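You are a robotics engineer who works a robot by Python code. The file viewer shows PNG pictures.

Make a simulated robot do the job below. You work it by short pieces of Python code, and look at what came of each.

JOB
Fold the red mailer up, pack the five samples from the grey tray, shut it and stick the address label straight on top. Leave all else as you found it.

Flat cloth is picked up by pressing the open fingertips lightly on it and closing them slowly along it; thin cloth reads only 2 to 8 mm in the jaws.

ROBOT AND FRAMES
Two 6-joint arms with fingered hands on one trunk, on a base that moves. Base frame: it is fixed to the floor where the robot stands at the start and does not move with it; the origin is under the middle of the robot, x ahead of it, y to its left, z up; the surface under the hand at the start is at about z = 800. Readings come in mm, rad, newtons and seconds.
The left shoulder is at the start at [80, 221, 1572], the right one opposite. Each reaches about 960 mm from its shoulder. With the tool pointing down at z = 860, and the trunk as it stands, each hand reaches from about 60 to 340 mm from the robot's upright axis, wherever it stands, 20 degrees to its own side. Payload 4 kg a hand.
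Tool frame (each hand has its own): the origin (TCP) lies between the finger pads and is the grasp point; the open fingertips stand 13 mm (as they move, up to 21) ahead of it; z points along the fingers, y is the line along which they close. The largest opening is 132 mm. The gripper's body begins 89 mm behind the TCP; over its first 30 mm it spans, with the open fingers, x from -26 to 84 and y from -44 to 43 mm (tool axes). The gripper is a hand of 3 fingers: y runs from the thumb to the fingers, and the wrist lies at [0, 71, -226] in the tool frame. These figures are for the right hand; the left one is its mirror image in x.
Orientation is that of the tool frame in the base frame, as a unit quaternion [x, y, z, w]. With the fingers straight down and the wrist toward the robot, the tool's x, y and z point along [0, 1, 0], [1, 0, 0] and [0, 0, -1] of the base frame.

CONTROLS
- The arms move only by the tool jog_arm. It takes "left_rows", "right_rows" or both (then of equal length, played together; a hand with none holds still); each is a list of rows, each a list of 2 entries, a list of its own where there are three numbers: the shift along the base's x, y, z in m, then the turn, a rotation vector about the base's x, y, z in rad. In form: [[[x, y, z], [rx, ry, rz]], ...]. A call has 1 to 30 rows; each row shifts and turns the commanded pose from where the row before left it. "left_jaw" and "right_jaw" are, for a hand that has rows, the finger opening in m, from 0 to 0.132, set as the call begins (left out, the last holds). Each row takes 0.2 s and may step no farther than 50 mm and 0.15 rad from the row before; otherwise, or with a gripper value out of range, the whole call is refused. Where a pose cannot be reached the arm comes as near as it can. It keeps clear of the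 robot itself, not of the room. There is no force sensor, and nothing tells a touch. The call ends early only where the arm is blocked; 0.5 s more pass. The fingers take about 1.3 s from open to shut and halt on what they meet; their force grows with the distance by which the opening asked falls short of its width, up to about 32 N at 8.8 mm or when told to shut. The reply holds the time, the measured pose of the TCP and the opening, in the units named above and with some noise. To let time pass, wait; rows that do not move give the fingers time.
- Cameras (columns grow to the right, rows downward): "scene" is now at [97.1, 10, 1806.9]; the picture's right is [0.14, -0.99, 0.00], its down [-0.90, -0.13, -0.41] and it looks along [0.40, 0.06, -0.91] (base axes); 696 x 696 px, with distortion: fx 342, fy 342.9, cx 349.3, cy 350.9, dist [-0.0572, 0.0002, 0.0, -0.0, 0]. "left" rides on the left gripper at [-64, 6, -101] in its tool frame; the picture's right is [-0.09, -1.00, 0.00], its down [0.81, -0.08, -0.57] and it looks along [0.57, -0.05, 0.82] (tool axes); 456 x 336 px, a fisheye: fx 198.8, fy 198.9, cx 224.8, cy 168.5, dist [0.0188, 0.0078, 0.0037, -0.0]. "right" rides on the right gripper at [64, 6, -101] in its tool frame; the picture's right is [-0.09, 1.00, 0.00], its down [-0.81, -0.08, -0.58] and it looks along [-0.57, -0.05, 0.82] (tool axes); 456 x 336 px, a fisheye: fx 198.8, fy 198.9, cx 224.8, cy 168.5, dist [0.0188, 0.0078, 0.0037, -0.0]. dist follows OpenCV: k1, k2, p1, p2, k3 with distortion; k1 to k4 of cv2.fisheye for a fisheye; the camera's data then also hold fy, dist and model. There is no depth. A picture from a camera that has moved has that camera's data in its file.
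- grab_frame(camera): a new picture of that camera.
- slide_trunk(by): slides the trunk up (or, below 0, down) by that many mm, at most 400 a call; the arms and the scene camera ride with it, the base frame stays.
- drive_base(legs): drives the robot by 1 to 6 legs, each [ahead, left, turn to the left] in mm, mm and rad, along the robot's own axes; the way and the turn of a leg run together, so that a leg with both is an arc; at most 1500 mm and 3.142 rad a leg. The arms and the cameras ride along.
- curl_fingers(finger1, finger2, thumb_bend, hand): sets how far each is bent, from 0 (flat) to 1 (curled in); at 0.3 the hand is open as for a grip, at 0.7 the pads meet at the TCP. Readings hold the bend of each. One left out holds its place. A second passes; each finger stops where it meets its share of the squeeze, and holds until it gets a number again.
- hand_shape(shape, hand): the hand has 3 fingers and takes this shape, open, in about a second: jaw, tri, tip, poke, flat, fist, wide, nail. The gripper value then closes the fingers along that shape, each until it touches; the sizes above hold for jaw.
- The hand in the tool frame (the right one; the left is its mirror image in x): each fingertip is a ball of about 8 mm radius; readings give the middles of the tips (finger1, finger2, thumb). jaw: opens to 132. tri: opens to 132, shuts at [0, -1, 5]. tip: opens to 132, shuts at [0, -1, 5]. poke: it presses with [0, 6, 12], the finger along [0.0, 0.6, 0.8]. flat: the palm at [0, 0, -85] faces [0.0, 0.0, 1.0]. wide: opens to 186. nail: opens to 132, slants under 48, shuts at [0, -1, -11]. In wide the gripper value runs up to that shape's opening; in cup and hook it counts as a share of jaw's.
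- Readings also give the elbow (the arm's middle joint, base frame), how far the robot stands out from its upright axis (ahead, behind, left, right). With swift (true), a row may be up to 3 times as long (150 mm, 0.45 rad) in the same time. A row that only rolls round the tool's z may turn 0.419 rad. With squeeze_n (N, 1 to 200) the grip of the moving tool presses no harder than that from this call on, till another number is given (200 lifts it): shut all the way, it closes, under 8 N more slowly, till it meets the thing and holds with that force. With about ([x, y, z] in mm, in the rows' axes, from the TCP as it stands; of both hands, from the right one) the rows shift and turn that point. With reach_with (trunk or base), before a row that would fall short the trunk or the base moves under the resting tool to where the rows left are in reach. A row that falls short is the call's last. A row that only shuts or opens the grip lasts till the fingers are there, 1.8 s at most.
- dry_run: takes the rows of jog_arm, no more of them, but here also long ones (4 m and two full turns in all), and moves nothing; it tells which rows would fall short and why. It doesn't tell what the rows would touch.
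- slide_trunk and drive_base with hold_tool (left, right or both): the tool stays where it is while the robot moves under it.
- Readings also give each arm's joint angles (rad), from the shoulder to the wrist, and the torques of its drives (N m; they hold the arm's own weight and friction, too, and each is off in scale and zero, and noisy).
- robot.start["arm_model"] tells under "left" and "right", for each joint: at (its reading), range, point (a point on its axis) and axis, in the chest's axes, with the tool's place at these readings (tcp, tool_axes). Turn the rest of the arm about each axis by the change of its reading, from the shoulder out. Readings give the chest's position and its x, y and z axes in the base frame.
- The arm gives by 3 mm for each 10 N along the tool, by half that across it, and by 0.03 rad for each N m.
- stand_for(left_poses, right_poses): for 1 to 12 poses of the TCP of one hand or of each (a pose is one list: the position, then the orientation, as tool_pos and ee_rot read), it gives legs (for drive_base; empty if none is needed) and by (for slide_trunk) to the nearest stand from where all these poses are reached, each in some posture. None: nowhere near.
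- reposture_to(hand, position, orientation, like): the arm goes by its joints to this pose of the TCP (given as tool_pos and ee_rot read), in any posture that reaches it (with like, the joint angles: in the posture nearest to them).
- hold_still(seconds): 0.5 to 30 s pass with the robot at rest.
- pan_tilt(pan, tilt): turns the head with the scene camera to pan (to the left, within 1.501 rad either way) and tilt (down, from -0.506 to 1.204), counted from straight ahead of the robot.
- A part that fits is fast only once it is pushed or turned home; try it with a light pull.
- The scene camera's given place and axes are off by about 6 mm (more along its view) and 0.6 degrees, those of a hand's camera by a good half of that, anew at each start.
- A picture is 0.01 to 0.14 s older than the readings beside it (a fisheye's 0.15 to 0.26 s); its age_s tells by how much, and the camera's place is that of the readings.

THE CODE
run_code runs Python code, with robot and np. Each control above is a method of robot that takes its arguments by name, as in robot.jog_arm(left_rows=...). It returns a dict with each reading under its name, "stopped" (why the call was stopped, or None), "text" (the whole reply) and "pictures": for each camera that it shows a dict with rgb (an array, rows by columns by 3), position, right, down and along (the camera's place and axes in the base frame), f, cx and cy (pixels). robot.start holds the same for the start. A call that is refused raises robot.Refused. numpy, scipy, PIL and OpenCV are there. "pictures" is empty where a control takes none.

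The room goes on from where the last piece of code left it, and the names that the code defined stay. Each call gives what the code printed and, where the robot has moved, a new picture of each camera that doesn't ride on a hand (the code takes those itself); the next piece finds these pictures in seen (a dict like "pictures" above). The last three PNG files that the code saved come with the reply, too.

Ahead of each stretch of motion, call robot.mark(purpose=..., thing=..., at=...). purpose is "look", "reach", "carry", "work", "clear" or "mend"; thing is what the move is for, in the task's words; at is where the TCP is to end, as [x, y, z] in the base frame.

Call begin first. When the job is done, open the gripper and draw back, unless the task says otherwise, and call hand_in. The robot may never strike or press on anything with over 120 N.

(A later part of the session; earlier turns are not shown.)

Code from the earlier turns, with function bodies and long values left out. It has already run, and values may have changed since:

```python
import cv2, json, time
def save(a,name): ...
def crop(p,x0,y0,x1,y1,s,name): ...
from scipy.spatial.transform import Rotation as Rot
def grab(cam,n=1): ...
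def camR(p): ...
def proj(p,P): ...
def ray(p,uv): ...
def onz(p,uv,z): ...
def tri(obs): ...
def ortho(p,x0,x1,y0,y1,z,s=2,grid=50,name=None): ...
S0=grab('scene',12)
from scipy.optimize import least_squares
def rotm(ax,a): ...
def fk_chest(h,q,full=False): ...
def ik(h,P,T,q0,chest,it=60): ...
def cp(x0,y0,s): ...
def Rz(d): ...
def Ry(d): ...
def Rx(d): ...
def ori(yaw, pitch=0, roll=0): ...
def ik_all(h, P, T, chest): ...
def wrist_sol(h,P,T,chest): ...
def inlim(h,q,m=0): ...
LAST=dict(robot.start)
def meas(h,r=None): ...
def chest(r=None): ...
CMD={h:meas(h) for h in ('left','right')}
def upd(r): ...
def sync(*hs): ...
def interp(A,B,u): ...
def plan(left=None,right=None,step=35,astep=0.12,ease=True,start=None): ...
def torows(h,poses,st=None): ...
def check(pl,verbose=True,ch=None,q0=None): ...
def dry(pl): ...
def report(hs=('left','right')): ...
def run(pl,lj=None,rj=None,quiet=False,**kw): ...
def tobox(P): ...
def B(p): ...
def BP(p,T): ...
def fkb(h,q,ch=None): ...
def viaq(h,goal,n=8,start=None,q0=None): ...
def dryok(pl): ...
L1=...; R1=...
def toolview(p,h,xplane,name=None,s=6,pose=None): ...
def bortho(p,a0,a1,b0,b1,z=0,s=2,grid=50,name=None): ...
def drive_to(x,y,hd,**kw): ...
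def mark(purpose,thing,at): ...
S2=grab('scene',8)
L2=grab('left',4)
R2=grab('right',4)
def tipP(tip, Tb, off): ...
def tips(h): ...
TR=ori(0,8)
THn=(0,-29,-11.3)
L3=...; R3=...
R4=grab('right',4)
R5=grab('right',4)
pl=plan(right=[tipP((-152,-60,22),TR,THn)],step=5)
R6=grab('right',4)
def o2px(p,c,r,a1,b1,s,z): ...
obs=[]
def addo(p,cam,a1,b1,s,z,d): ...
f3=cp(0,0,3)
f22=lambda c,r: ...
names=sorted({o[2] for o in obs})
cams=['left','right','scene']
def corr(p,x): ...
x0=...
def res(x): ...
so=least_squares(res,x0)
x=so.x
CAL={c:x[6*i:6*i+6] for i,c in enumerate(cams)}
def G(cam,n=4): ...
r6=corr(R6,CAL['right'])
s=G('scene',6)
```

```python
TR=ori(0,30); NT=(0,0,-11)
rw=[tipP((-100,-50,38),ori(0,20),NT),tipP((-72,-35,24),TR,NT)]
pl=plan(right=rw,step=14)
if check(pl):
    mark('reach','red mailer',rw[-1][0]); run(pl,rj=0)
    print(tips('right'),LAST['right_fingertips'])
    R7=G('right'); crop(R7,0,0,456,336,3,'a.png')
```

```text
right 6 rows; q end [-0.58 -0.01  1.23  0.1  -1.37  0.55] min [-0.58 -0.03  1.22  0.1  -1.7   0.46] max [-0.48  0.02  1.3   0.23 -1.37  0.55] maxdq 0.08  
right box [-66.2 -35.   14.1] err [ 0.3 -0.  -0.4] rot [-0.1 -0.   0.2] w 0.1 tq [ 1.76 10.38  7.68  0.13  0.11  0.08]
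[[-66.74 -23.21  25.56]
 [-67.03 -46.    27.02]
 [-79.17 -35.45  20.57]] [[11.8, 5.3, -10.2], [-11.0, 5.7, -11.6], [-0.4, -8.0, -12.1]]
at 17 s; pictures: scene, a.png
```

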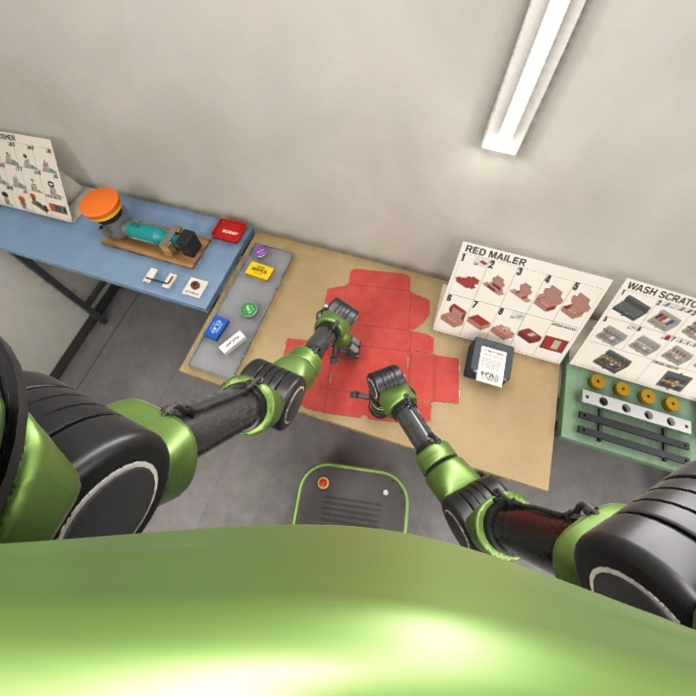

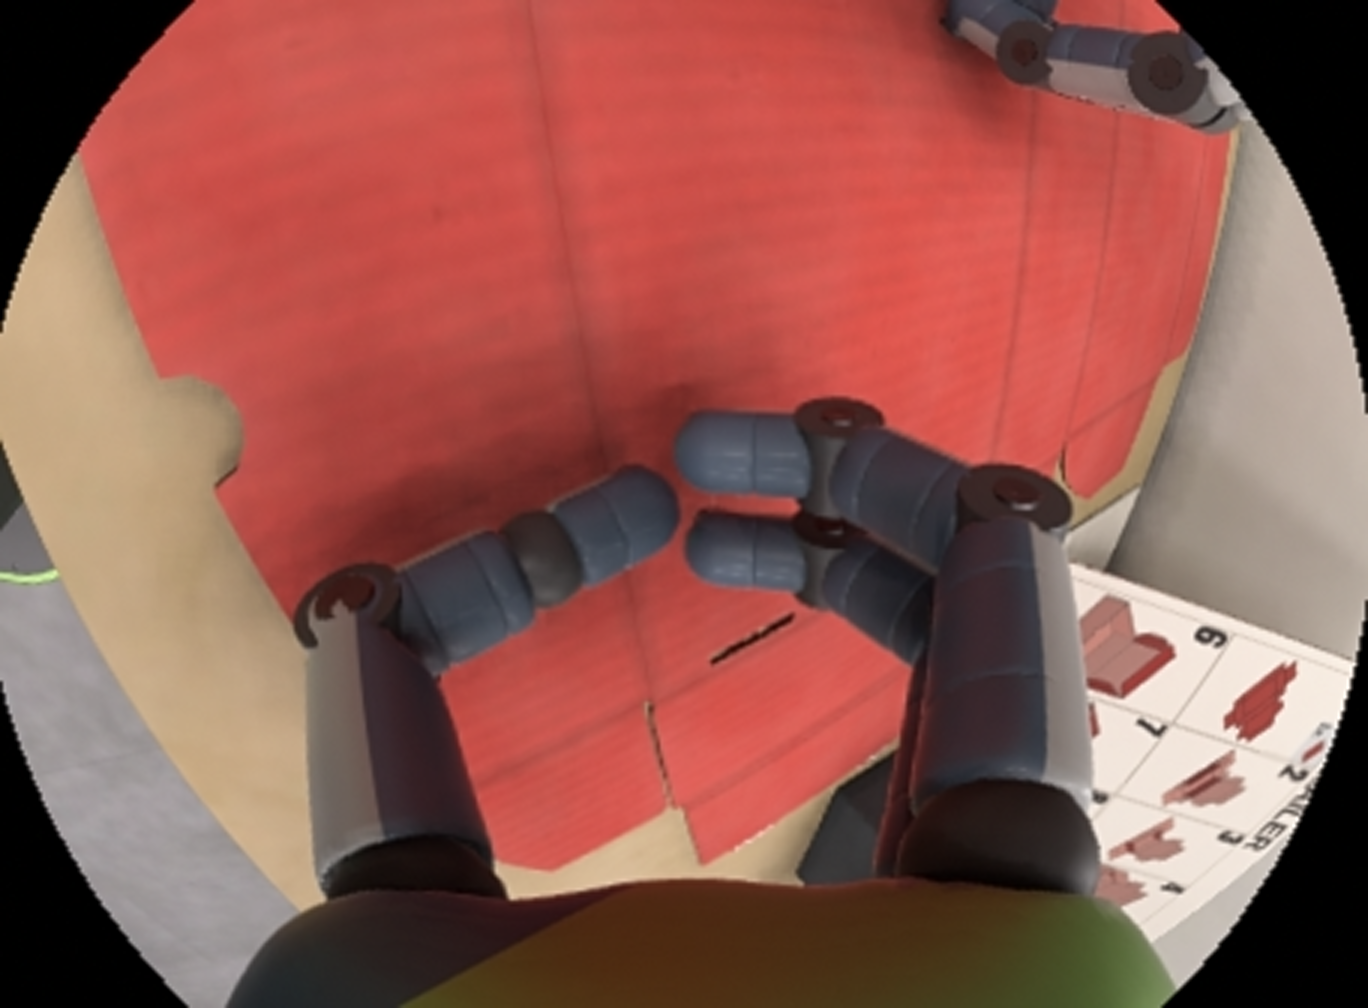

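```python
R7=G('right',16); crop(R7,300,0,420,55,12,'a.png'); crop(R7,190,125,290,205,12,'b.png');
```

```text
at 17 s; pictures: a.png, b.png
```

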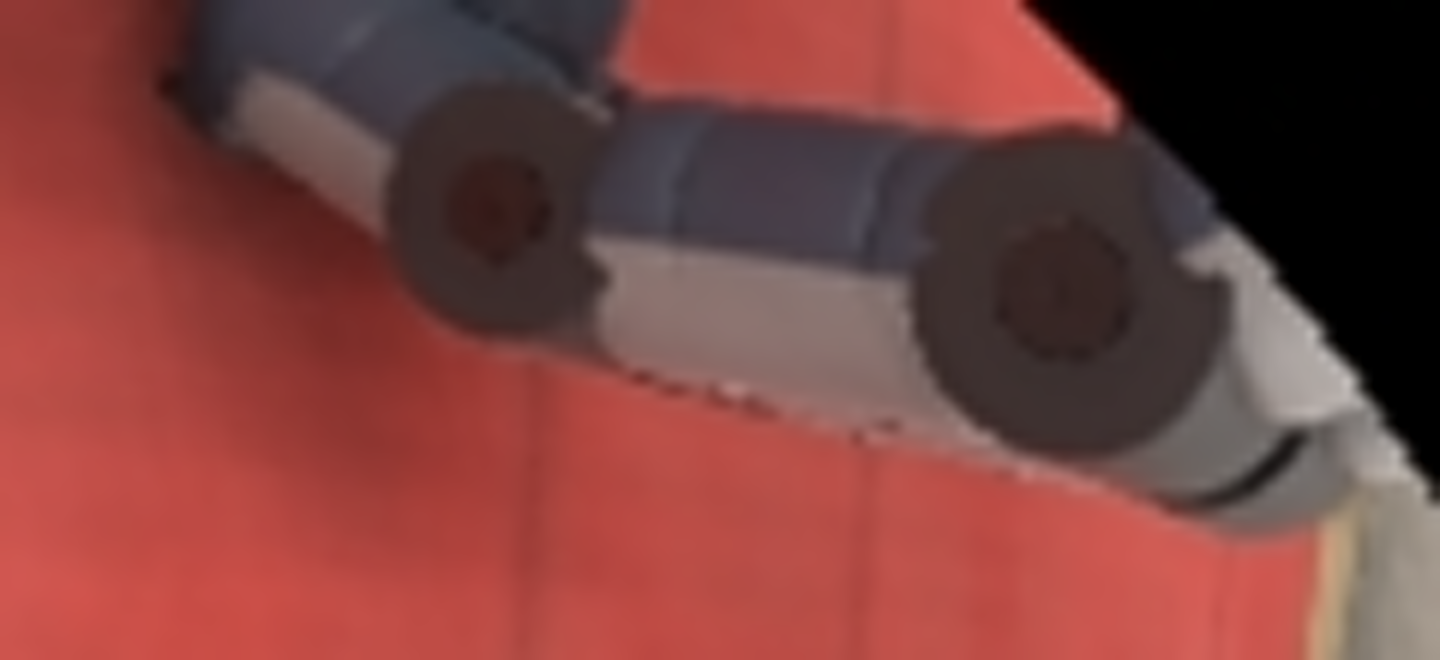

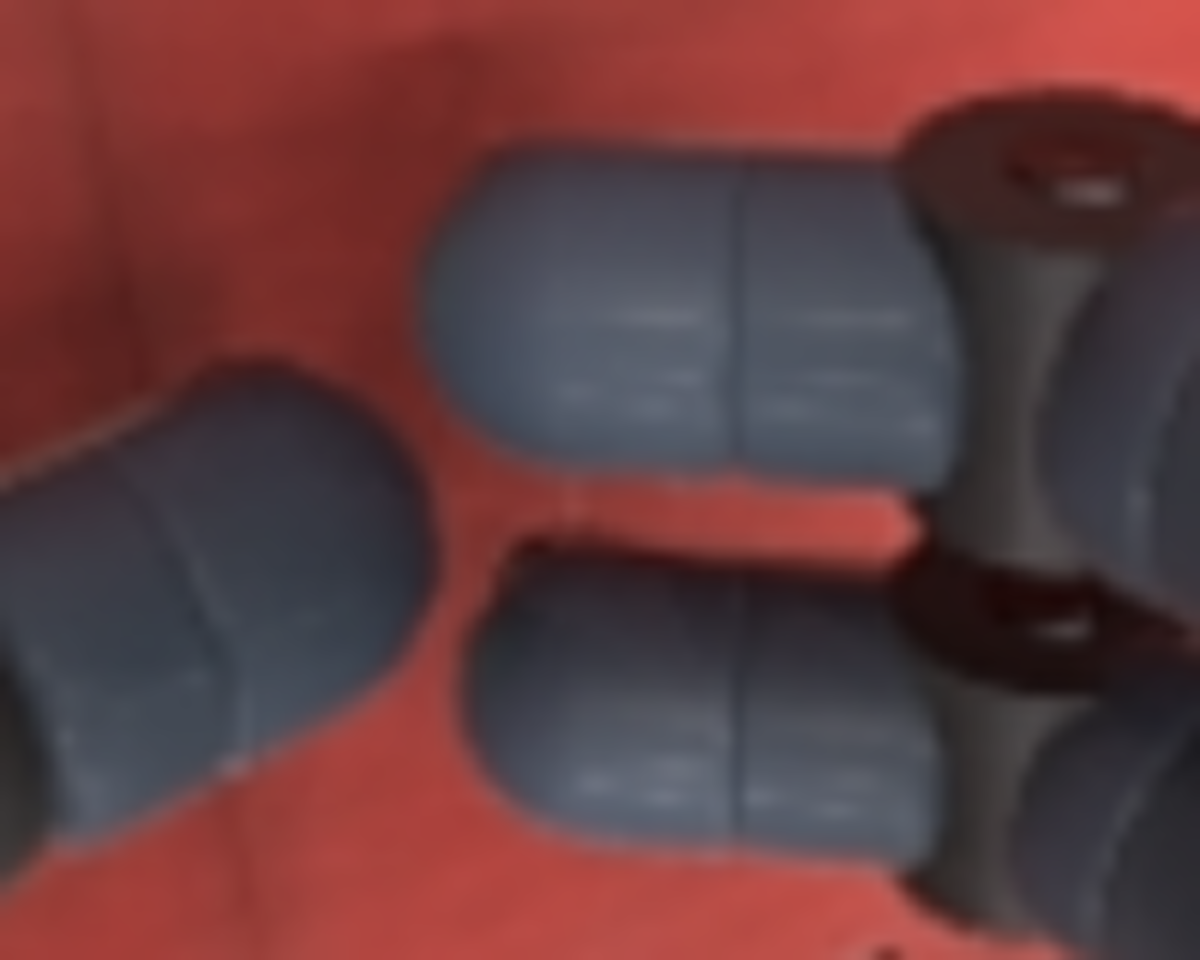

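```python
TL=ori(-90,38); THj=(0,-13.5,4.2); THc=(-0.4,-8,-12.1)
lw=[tipP((40,70,14),ori(-90,33),THj),tipP((40,70,7.5),TL,THj)]
rw=[tipP((-71,-35,14),TR,THc),tipP((-70,-35,7.5),TR,THc)]
pl=plan(left=lw,right=rw,step=6)
if check(pl):
    mark('reach','red mailer',rw[-1][0]); run(pl,lj=10)
    print(tips('left'),LAST['left_fingertips']); print(tips('right'),LAST['right_fingertips'])
```

```text
left 6 rows; q end [-0.17  0.37  0.7  -0.04 -1.08 -1.39] min [-0.26  0.35  0.66 -0.26 -1.15 -1.39] max [-0.17  0.4   0.77 -0.04 -1.08 -1.19] maxdq 0.06  
right 6 rows; q end [-0.56  0.04  1.13  0.1  -1.32  0.53] min [-0.57 -0.    1.13  0.1  -1.37  0.53] max [-0.56  0.04  1.22  0.1  -1.32  0.55] maxdq 0.02  
left box [40.3 63.8 21.6] err [0.3 1.9 2.5] rot [ 0.   0.1 -0. ] w 8.6 tq [-1.65 10.12  2.96 -0.27  0.35  0.06]
right box [-55.9 -33.    1.7] err [1.1 1.6 0.7] rot [-0.   0.   0.1] w 0.1 tq [ 2.31  8.49  6.54 -0.18  0.05  0.2 ]
[[28.64 50.73 25.77]
 [52.84 51.07 25.7 ]
 [40.72 70.36 10.93]] [[-11.7, 12.9, 4.8], [12.5, 12.6, 4.6], [0.4, -11.7, 4.4]]
[[-59.52 -21.54  11.52]
 [-60.3  -44.94  11.75]
 [-63.5  -32.54  13.26]] [[11.5, 1.8, -10.3], [-11.9, 1.2, -10.9], [0.5, -0.8, -13.8]]
at 20 s; pictures: scene
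```

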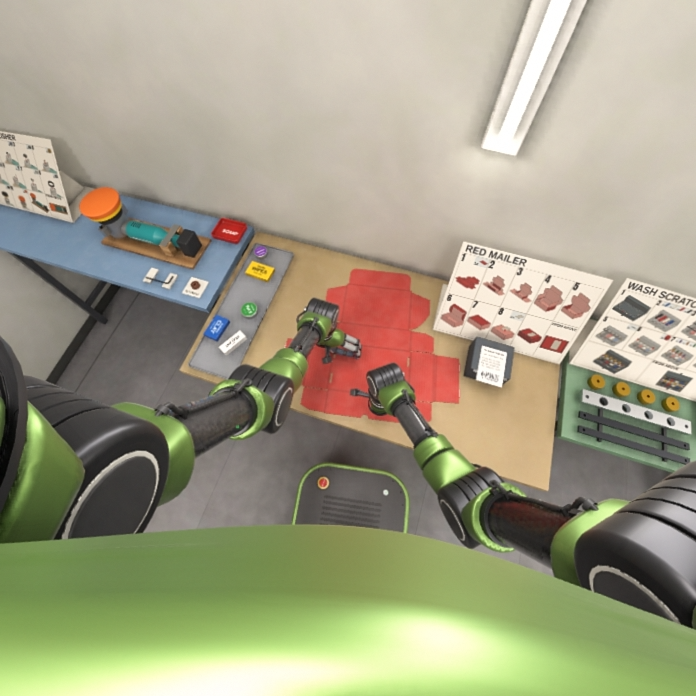

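```python
THc=(0,-14.5,-11.3)
pl=plan(right=[tipP((-70,-35,11),TR,THc),tipP((-70,-35,7),TR,THc)],step=3)
run(pl,rj=12); print(tips('right'),LAST['right_fingertips'])
s=G('scene',6); bortho(s,-260,420,-320,420,2,1.7,name='a.png');
```

```text
right box [-52.  -34.8   6.5] err [-0.2  0.2  2. ] rot [-0.1  0.1  0.1] w 13.0 tq [ 1.34  6.34  4.42  0.23 -0.21  0.08]
[[-45.54 -23.28  22.98]
 [-45.74 -46.98  23.23]
 [-70.29 -34.84  11.31]] [[11.5, 13.8, -11.1], [-12.2, 13.7, -11.4], [0.0, -13.5, -13.3]]
at 24 s; pictures: scene, a.png
```

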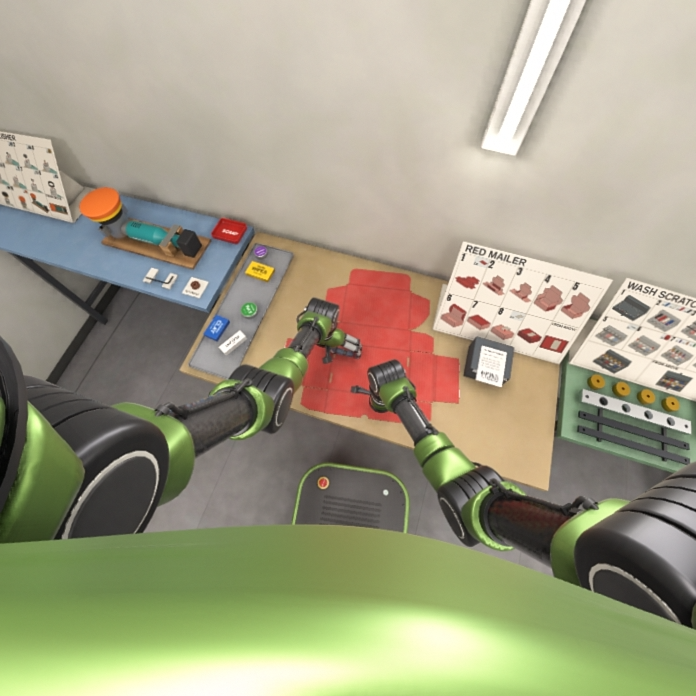

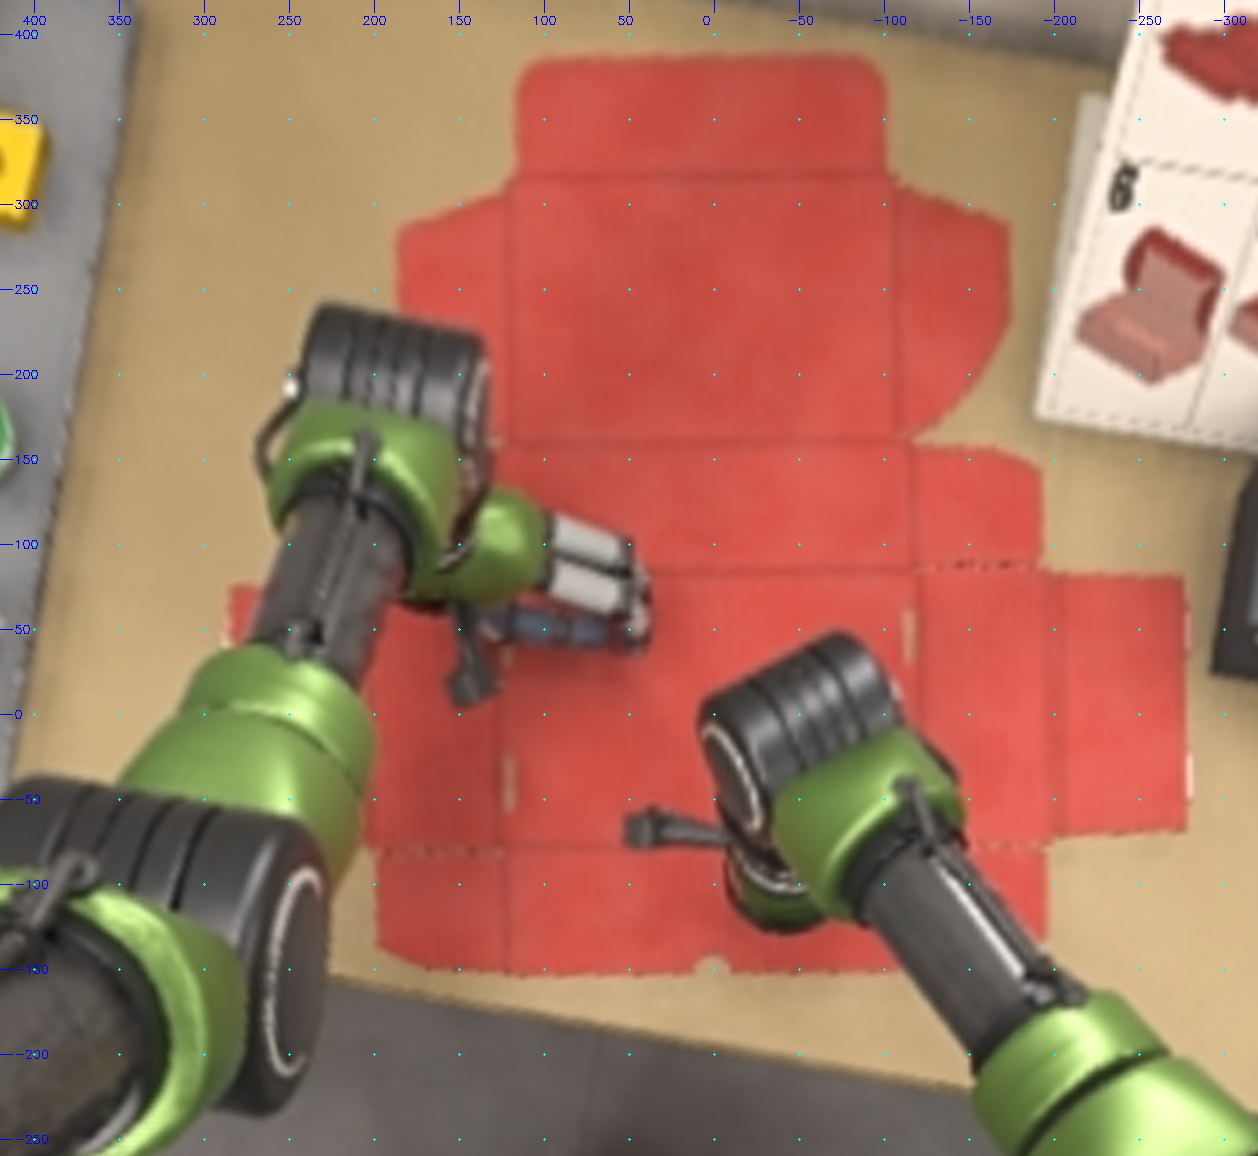

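```python
EH=5.95; EP=B((-191.7,0,0)); ER=Rz(EH)      # table edge: point and frame
c0=B((2.5,4,0)); ce=(c0-EP)@ER
c1=EP+ER@np.array([48,ce[1]+25,0]); dth=EH-(16.3+0.2)
x0_,y0_,h0_=LAST['robot x, y, heading']
rp=c1+Rz(dth)@(np.array([x0_,y0_,800])-c0); print(ce,c1,rp,np.degrees(h0_)+dth)
mark('carry','red mailer',c1+Rz(dth)@(CMD['right'][0]-c0))
r=drive_to(rp[0],rp[1],np.degrees(h0_)+dth)
# the commanded poses ride with the base
def ride(p0,p1):
    Rr=rotm([0,0,1],p1[2]-p0[2])
    for h in CMD: CMD[h]=(Rr@(CMD[h][0]-[p0[0],p0[1],0])+[p1[0],p1[1],0],Rr@CMD[h][1])
ride((x0_,y0_,h0_),LAST['robot x, y, heading'])
BO=c1.copy(); BR=ER.copy(); report(); print(tips('left'),tips('right'))
s=G('scene',6); bortho(s,-260,420,-320,420,2,1.7,name='a.png');
R8=G('right'); bortho(R8,-180,120,-300,120,2.6,3,name='b.png');
```

```text
[190.32  38.83   0.  ] [384.53 119.85 800.  ] [-97.89  62.57 800.  ] 5.893888720254626
None [-98.4, 70.2, 0.106]
left box [41.  60.7 22.8] err [ 3.2 -6.4  3.7] rot [ 0.3 -0.1  0.1] w 10.4 tq [-1.78  8.48  1.58 -0.37  0.34  0.18]
right box [-53.  -38.9   3. ] err [ 1.  -9.  -1.5] rot [-0.1  0.  -0.1] w 12.5 tq [ 0.25 11.28  7.59  0.16 -0.07  0.1 ]
[[29.28 47.58 26.87]
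 [53.48 47.95 26.91]
 [41.51 69.03 11.31]] [[-46.61 -27.34  19.48]
 [-46.89 -51.04  19.75]
 [-72.41 -38.52   4.76]]
at 25 s; pictures: scene, a.png, b.png
```

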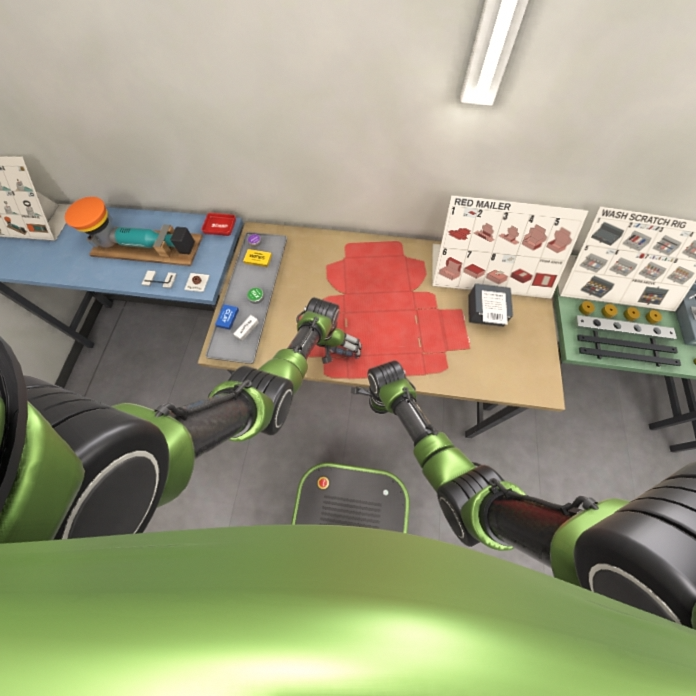

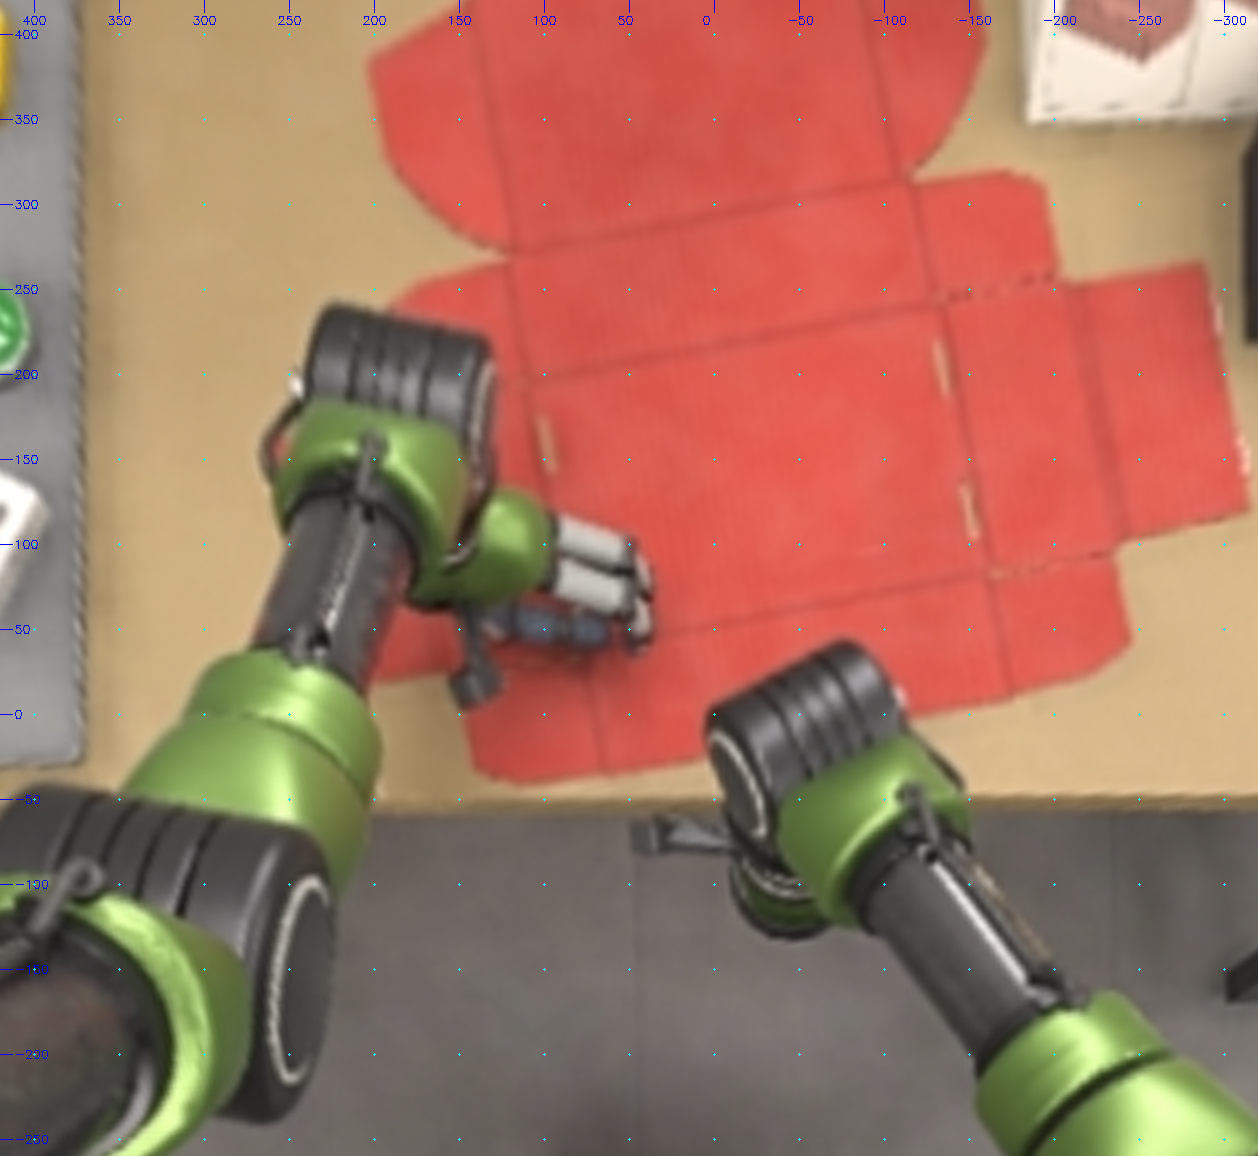

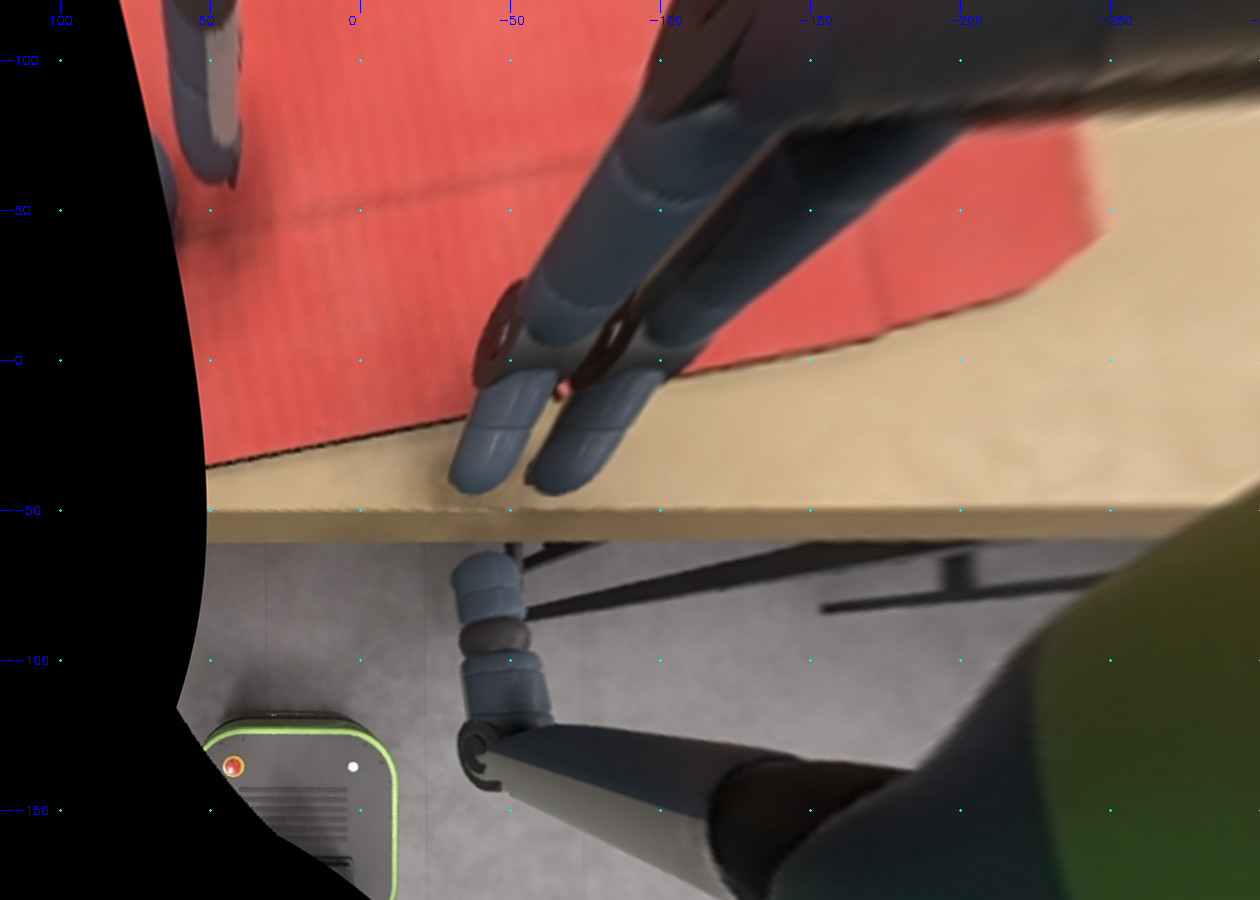

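```python
sync(); CMD['left']=(CMD['left'][0]-[0,0,4],CMD['left'][1])
def unit(v): v=np.array(v,float); return v/np.linalg.norm(v)
VT=np.array([-0.5,-75.3,4.3]); VF=np.array([12.2,74.2,5.0]); MID=(VT+VF)/2
def twopt(yaw,roll):
    # right hand: thumb and near finger level, their line along b (turned by yaw); hand leans toward the robot by roll
    v=unit(VF-VT); z=np.array([0,0,1.]); z=unit(z-v*(v@z)); A=np.array([np.cross(v,z),v,z]).T
    return Rz(yaw)@Ry(-roll)@ori(90,0)@A.T
print(twopt(0,20))
c_now=np.array([138.9,-25.3,0]); rot_now=10.8
cpt=np.array([-72,-15,0.])
p_start=c_now+Rz(rot_now)@cpt; p_end=np.array([-1,0,0])+cpt
DZ=112
Rup=tipP(p_start+[0,0,35+DZ],twopt(rot_now,20),MID)
THn=(0,-33,-11.3)
Lup=tipP((190,235,55+DZ),ori(-70,38),THn)
A=(CMD['right'][0]+BR@[0,0,40],CMD['right'][1]); Al=(CMD['left'][0]+BR@[5,10,35],CMD['left'][1])
pl=plan(left=[Al,Lup],right=[A,Rup],step=40)
check(pl); dry(pl)
ch=chest(); ch2=(ch[0]-[0,0,DZ],ch[1])
for P,T in [tipP(p_start+[0,0,7],twopt(rot_now,20),MID),tipP(p_end+[0,0,7],twopt(0,20),MID),tipP((-5,-15,7),twopt(0,35),MID)]:
    print(wrist_sol('right',P,T,ch2)[1])
```

```text
[[-0.94  0.08  0.34]
 [ 0.08  1.    0.  ]
 [-0.34  0.03 -0.94]]
left 16 rows; q end [ 0.11  0.64  0.76 -0.03 -1.41 -1.33] min [-0.15  0.31  0.76 -0.04 -1.41 -1.41] max [ 0.11  0.64  0.93 -0.03 -1.15 -1.33] maxdq 0.11  
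right 16 rows; q end [-0.51  0.22  1.32 -0.74 -1.55 -1.02] min [-0.55  0.    1.23 -0.74 -1.71 -1.02] max [-0.51  0.22  1.32  0.09 -1.4   0.53] maxdq 0.12  
every row is in reach
left fingertips at the last pose, as now bent (base frame): [[558.0, 327.0, 987.0], [580.0, 337.0, 987.0], [560.0, 351.0, 972.0]]
right fingertips at the last pose, as now bent (base frame): [[446.0, 87.0, 961.0], [468.0, 92.0, 969.0], [464.0, 60.0, 964.0]]
[-0.51  0.23  0.    1.22 -0.74 -1.49 -0.96]
[-0.8   0.02  0.    1.48 -0.66 -1.84 -0.63]
[-0.78  0.07  0.    1.36 -0.82 -1.64 -0.45]
at 25 s; pictures: scene
```

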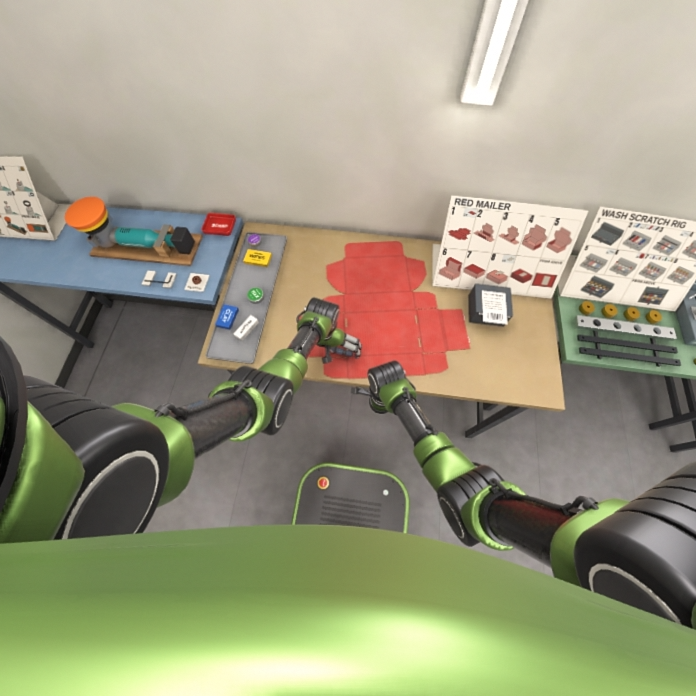

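```python
THj=(0,-31,4.2)
Lup=tipP((185,235,60+DZ),ori(-70,50),THj)
pl=plan(left=[Al,Lup],right=[A,Rup],step=40)
if check(pl) and dryok(pl):
    mark('mend','red mailer',B(p_start+[0,0,35])); run(pl,lj=45,rj=132)
    r=upd(robot.slide_trunk(by=-DZ)); print(r['stopped'],r['chest position']); sync(); report()
    print(tips('left'),tips('right'),LAST['left_fingertips'],LAST['right_fingertips'])
    s=G('scene',6); bortho(s,-160,520,-340,400,2,1.7,name='a.png')
```

```text
left 16 rows; q end [ 0.22  0.57  0.87  0.18 -1.42 -1.46] min [-0.15  0.31  0.81 -0.04 -1.42 -1.47] max [ 0.22  0.57  0.98  0.18 -1.15 -1.4 ] maxdq 0.11  
right 16 rows; q end [-0.51  0.22  1.32 -0.74 -1.55 -1.02] min [-0.55  0.    1.23 -0.74 -1.71 -1.02] max [-0.51  0.22  1.32  0.09 -1.4   0.53] maxdq 0.12  
left box [187.8 219.  202.9] err [-2.9 -0.3  4.5] rot [ 0.2  0.2 -0.2] w 44.1 tq [-0.69 16.56  6.41  0.01 -0.07 -0.04]
right box [ 76.4 -50.2 153. ] err [ 1.5  2.5 -0.4] rot [-0.1  0.   0.2] w 131.5 tq [ 1.16 16.36  8.78 -0.57 -0.06  0.14]
None [-94.4, 70.1, 1460.3]
left box [187.7 218.8  89.5] err [0. 0. 0.] rot [0. 0. 0.] w 44.1 tq [-0.26 17.37  6.17  0.12  0.08 -0.15]
right box [ 74.1 -51.6  40.8] err [0. 0. 0.] rot [0. 0. 0.] w 131.5 tq [ 0.37 17.1   8.09 -0.61 -0.01  0.21]
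[[184.82 192.38 108.73]
 [206.3  201.21 110.  ]
 [182.37 235.56  62.2 ]] [[  56.2    21.48   33.93]
 [  79.16   23.12   42.34]
 [  84.66 -125.86   35.06]] [[-11.6, 30.1, 5.8], [11.6, 30.4, 4.2], [0.7, -32.2, 4.2]] [[12.1, 74.4, 5.4], [-12.4, 73.7, 5.3], [-0.8, -75.1, 3.9]]
at 32 s; pictures: scene, a.png
```

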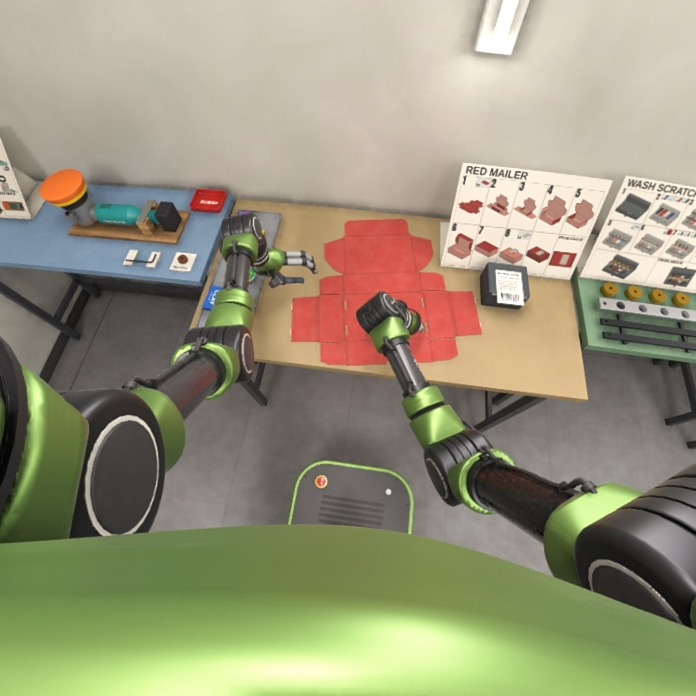

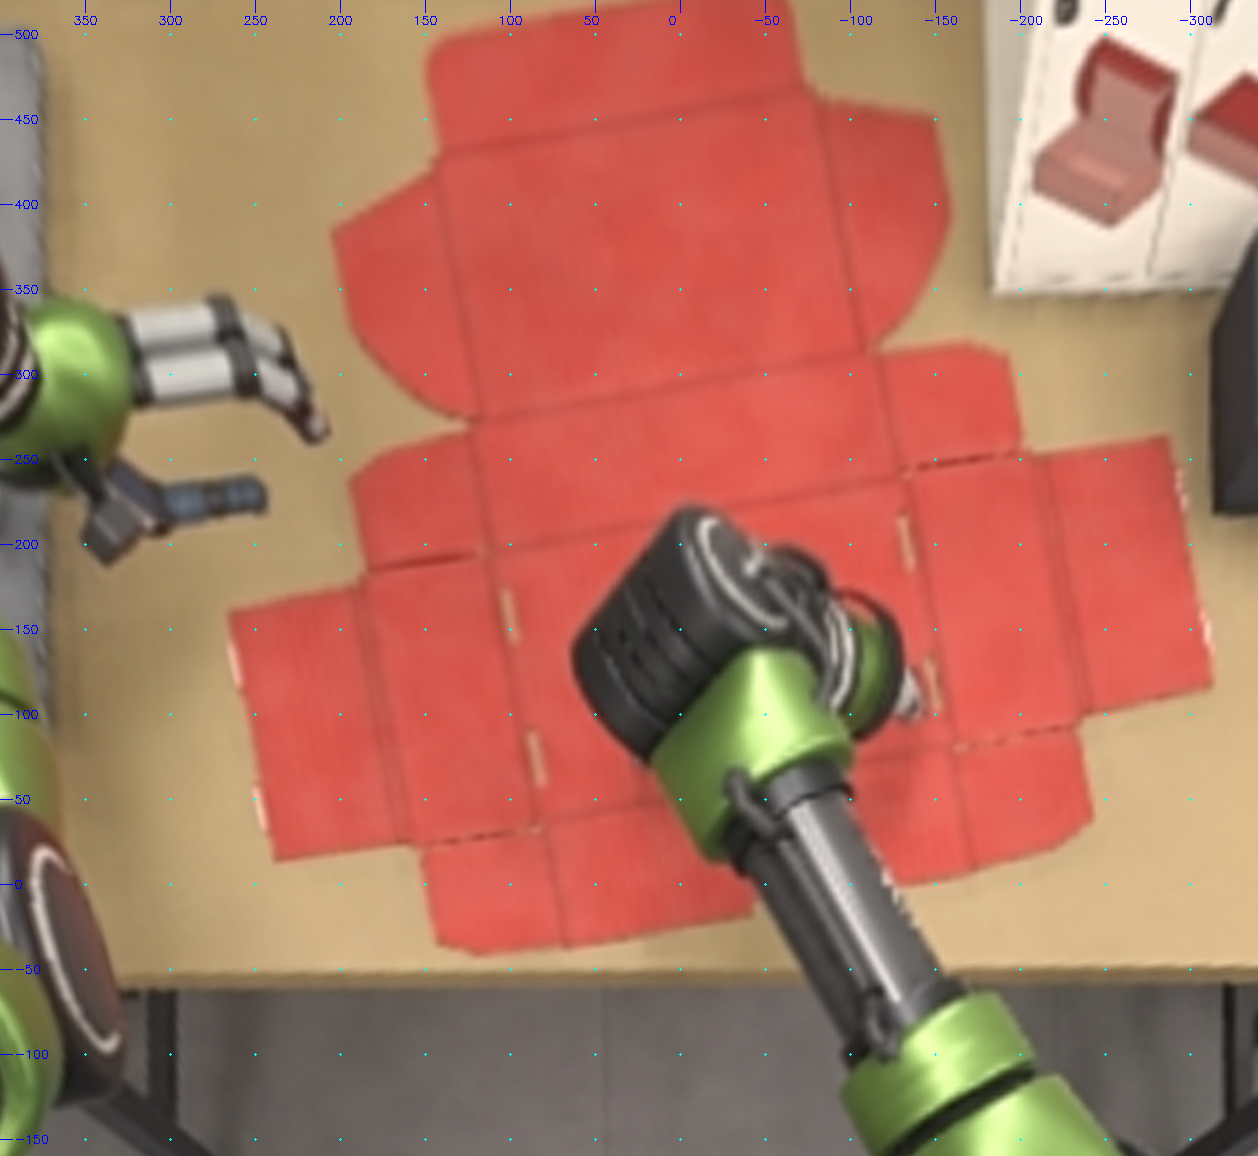

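```python
c_now=np.array([137.5,-24.3,0]); rot_now=10.5; c_end=np.array([-2.,0,0])
VT=np.array(LAST['right_fingertips'][2]); VF=np.array(LAST['right_fingertips'][0]); MID=(VT+VF)/2
def dragpose(u,z=7.0):
    c=c_now+(c_end-c_now)*u; th=rot_now*(1-u**1.6)
    return tipP(c+Rz(th)@cpt+[0,0,z],twopt(th,20),MID)
for u in np.linspace(0,1,6):
    c=c_now+(c_end-c_now)*u; th=rot_now*(1-u**1.6); print(u,(c+Rz(th)@[290,-180,0]).round(),(c+Rz(th)@[225,-180,0]).round())
pl=plan(right=[dragpose(0,15),dragpose(0)],step=[15,5])
mark('reach','red mailer',pl['right'][-1][0]); run(pl); print(tips('right'))
pl=plan(right=[dragpose(u) for u in (0.15,0.3)],step=14)
mark('carry','red mailer',dragpose(1)[0]); run(pl); print(tips('right'))
s=G('scene',6); bortho(s,-160,520,-340,400,2,1.7,name='a.png');
```

```text
0.0 [ 455. -148.    0.] [ 392. -160.    0.]
0.2 [ 426. -148.    0.] [ 362. -159.    0.]
0.4 [ 394. -152.    0.] [ 330. -161.    0.]
0.6000000000000001 [ 361. -159.    0.] [ 296. -166.    0.]
0.8 [ 325. -169.    0.] [ 260. -172.    0.]
1.0 [ 288. -180.    0.] [ 223. -180.    0.]
right box [ 74.8 -50.2  15.8] err [1.6 1.5 2.5] rot [-0.2 -0.  -0.1] w 131.5 tq [ 1.56 13.44  6.24  0.18 -0.24  0.14]
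[[  57.56   23.11    9.21]
 [  80.54   24.51   17.61]
 [  83.46 -125.09    9.23]]
right box [ 33.4 -41.8  16.9] err [2.8 0.8 3.6] rot [-0.2 -0.4  0.1] w 130.8 tq [ 0.46  9.37  6.88  0.99 -0.33 -0.14]
[[  17.9    31.81   10.17]
 [  40.85   32.69   18.75]
 [  40.67 -115.62   10.46]]
at 34 s; pictures: scene, a.png
```

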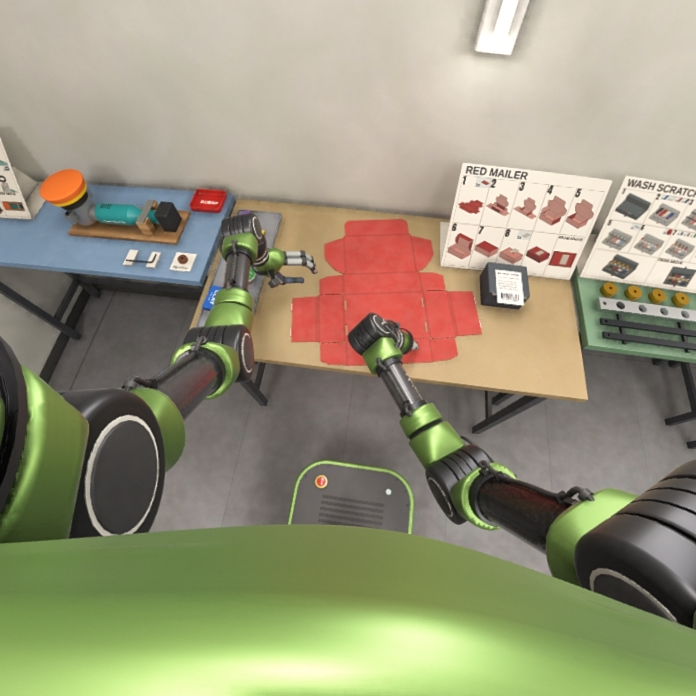

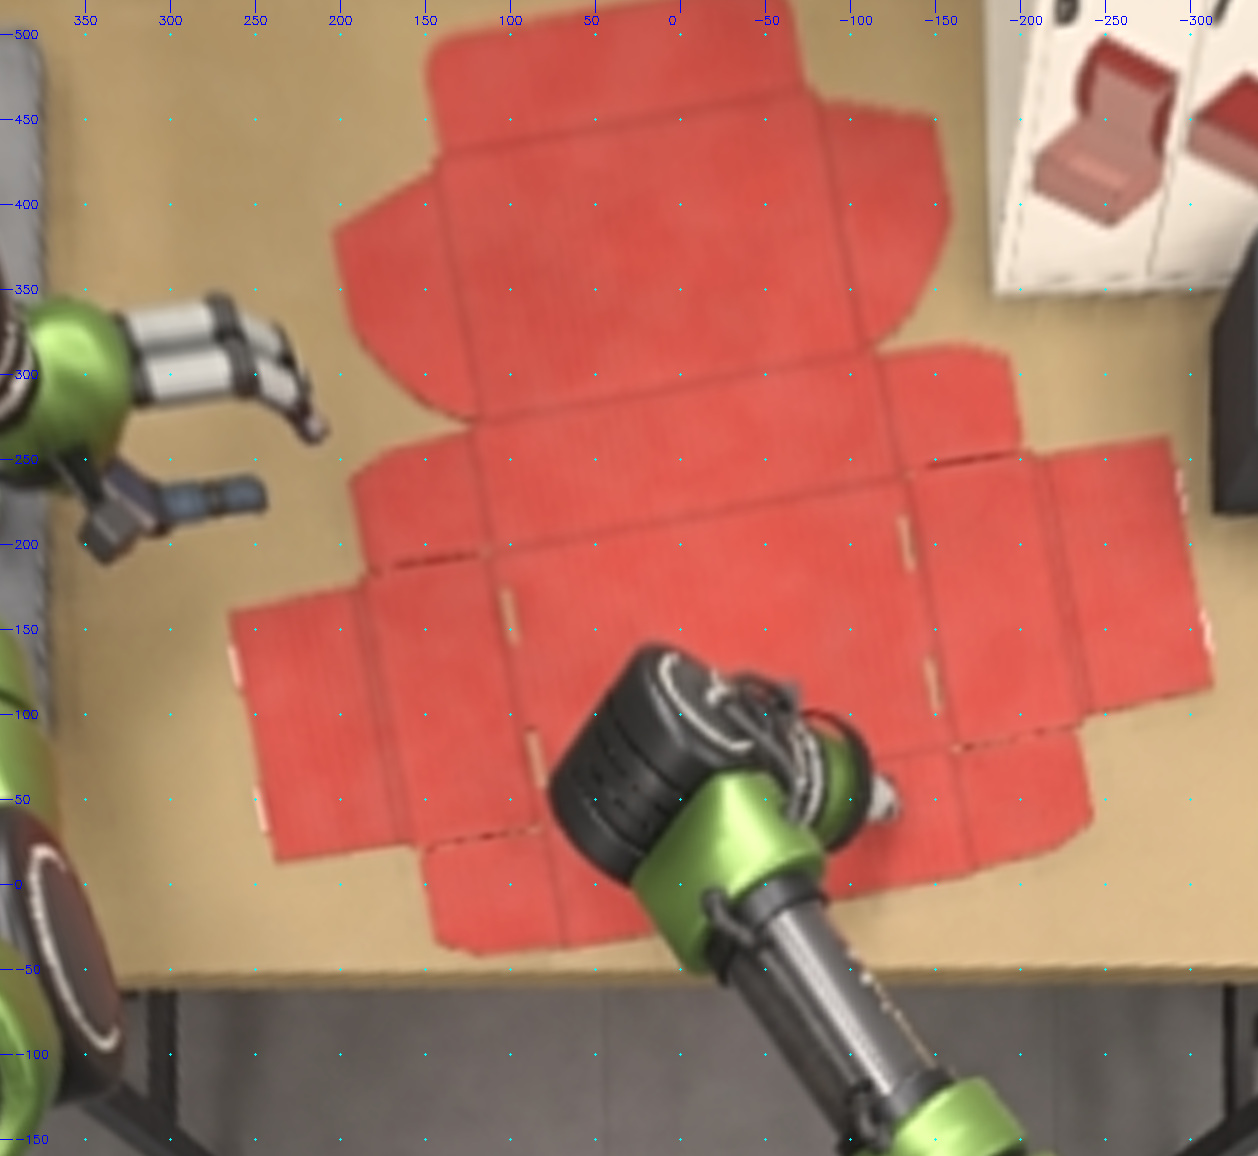

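```python
c_end=np.array([-2.,-24,0])
THR=(-0.5,-75.2,4.0); THj=(0.5,-32,4.2)
def oriR(th,roll,pitch): return Rz(th)@Ry(-roll)@ori(90,pitch)
def pushposes(u,ar=81,zl=7.5,zr=7.5):
    c=c_now+(c_end-c_now)*u; th=rot_now*(1-u**1.5)
    return tipP(c+Rz(th)@[ar,232,zl],ori(-88+th,48),THj), tipP(c+Rz(th)@[ar,-236,zr],oriR(th,32-8*u,14),THR)
l1,r1=pushposes(0,94,30,32); l2,r2=pushposes(0,93,14,14); l3,r3=pushposes(0,92)
up=(CMD['right'][0]+BR@[10,-10,28],CMD['right'][1])
lmid=interp(CMD['left'],l1,0.15)
pl=plan(left=[lmid,l1,l2,l3],right=[up,r1,r2,r3],step=[25,42,15,5])
ok=check(pl) and dryok(pl)
pp=[pushposes(u) for u in np.linspace(0,1,6)]
pl2=plan(left=[p[0] for p in pp],right=[p[1] for p in pp],step=16,start={'left':l3,'right':r3})
q0={h:wrist_sol(h,*pl[h][-1],chest())[1] for h in pl}
ok&=check(pl2,q0=q0)
if ok:
    mark('mend','red mailer',r3[0]); run(pl); print(tips('left'),tips('right'))
    a=G('left'); b=G('right'); save(cv2.resize(np.hstack([a['rgb'],b['rgb']]),None,fx=2,fy=2,interpolation=cv2.INTER_CUBIC),'a.png')
```

```text
left 11 rows; q end [ 0.18  0.72  0.46  0.15 -1.18 -1.59] min [ 0.18  0.54  0.46  0.15 -1.45 -1.59] max [ 0.21  0.72  0.93  0.17 -1.18 -1.46] maxdq 0.10  
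right 11 rows; q end [-0.08  0.47  0.86 -0.56 -0.82 -1.26] min [-0.58  0.13  0.86 -0.73 -1.6  -1.31] max [-0.08  0.47  1.43 -0.52 -0.82 -0.93] maxdq 0.13  
left 13 rows; q end [ 0.19  0.32  1.13  0.14 -1.47 -1.74] min [ 0.18  0.32  0.57  0.14 -1.47 -1.74] max [ 0.19  0.66  1.13  0.15 -1.23 -1.58] maxdq 0.13  
right 13 rows; q end [-0.13  0.01  1.55 -0.53 -1.25 -1.25] min [-0.13  0.01  0.91 -0.55 -1.25 -1.32] max [-0.08  0.44  1.55 -0.52 -0.83 -1.25] maxdq 0.08  
left box [189.8 203.4  33.4] err [ 0.6  0.8 -0.7] rot [-0.   0.1 -0.1] w 43.5 tq [ 0.07 17.11  5.59 -0.18 -0.25 -0.15]
right box [ 247.4 -170.5   27.7] err [1.5 0.5 1.7] rot [-0.3  0.1 -0. ] w 131.7 tq [ 0.31 21.71  7.12 -0.13  0.03  0.14]
[[183.72 177.02  51.92]
 [206.17 182.96  53.17]
 [186.36 220.07   7.57]] [[ 217.33 -101.32   31.86]
 [ 237.95  -98.18   44.73]
 [ 271.59 -238.43    9.23]]
at 37 s; pictures: scene, a.png
```

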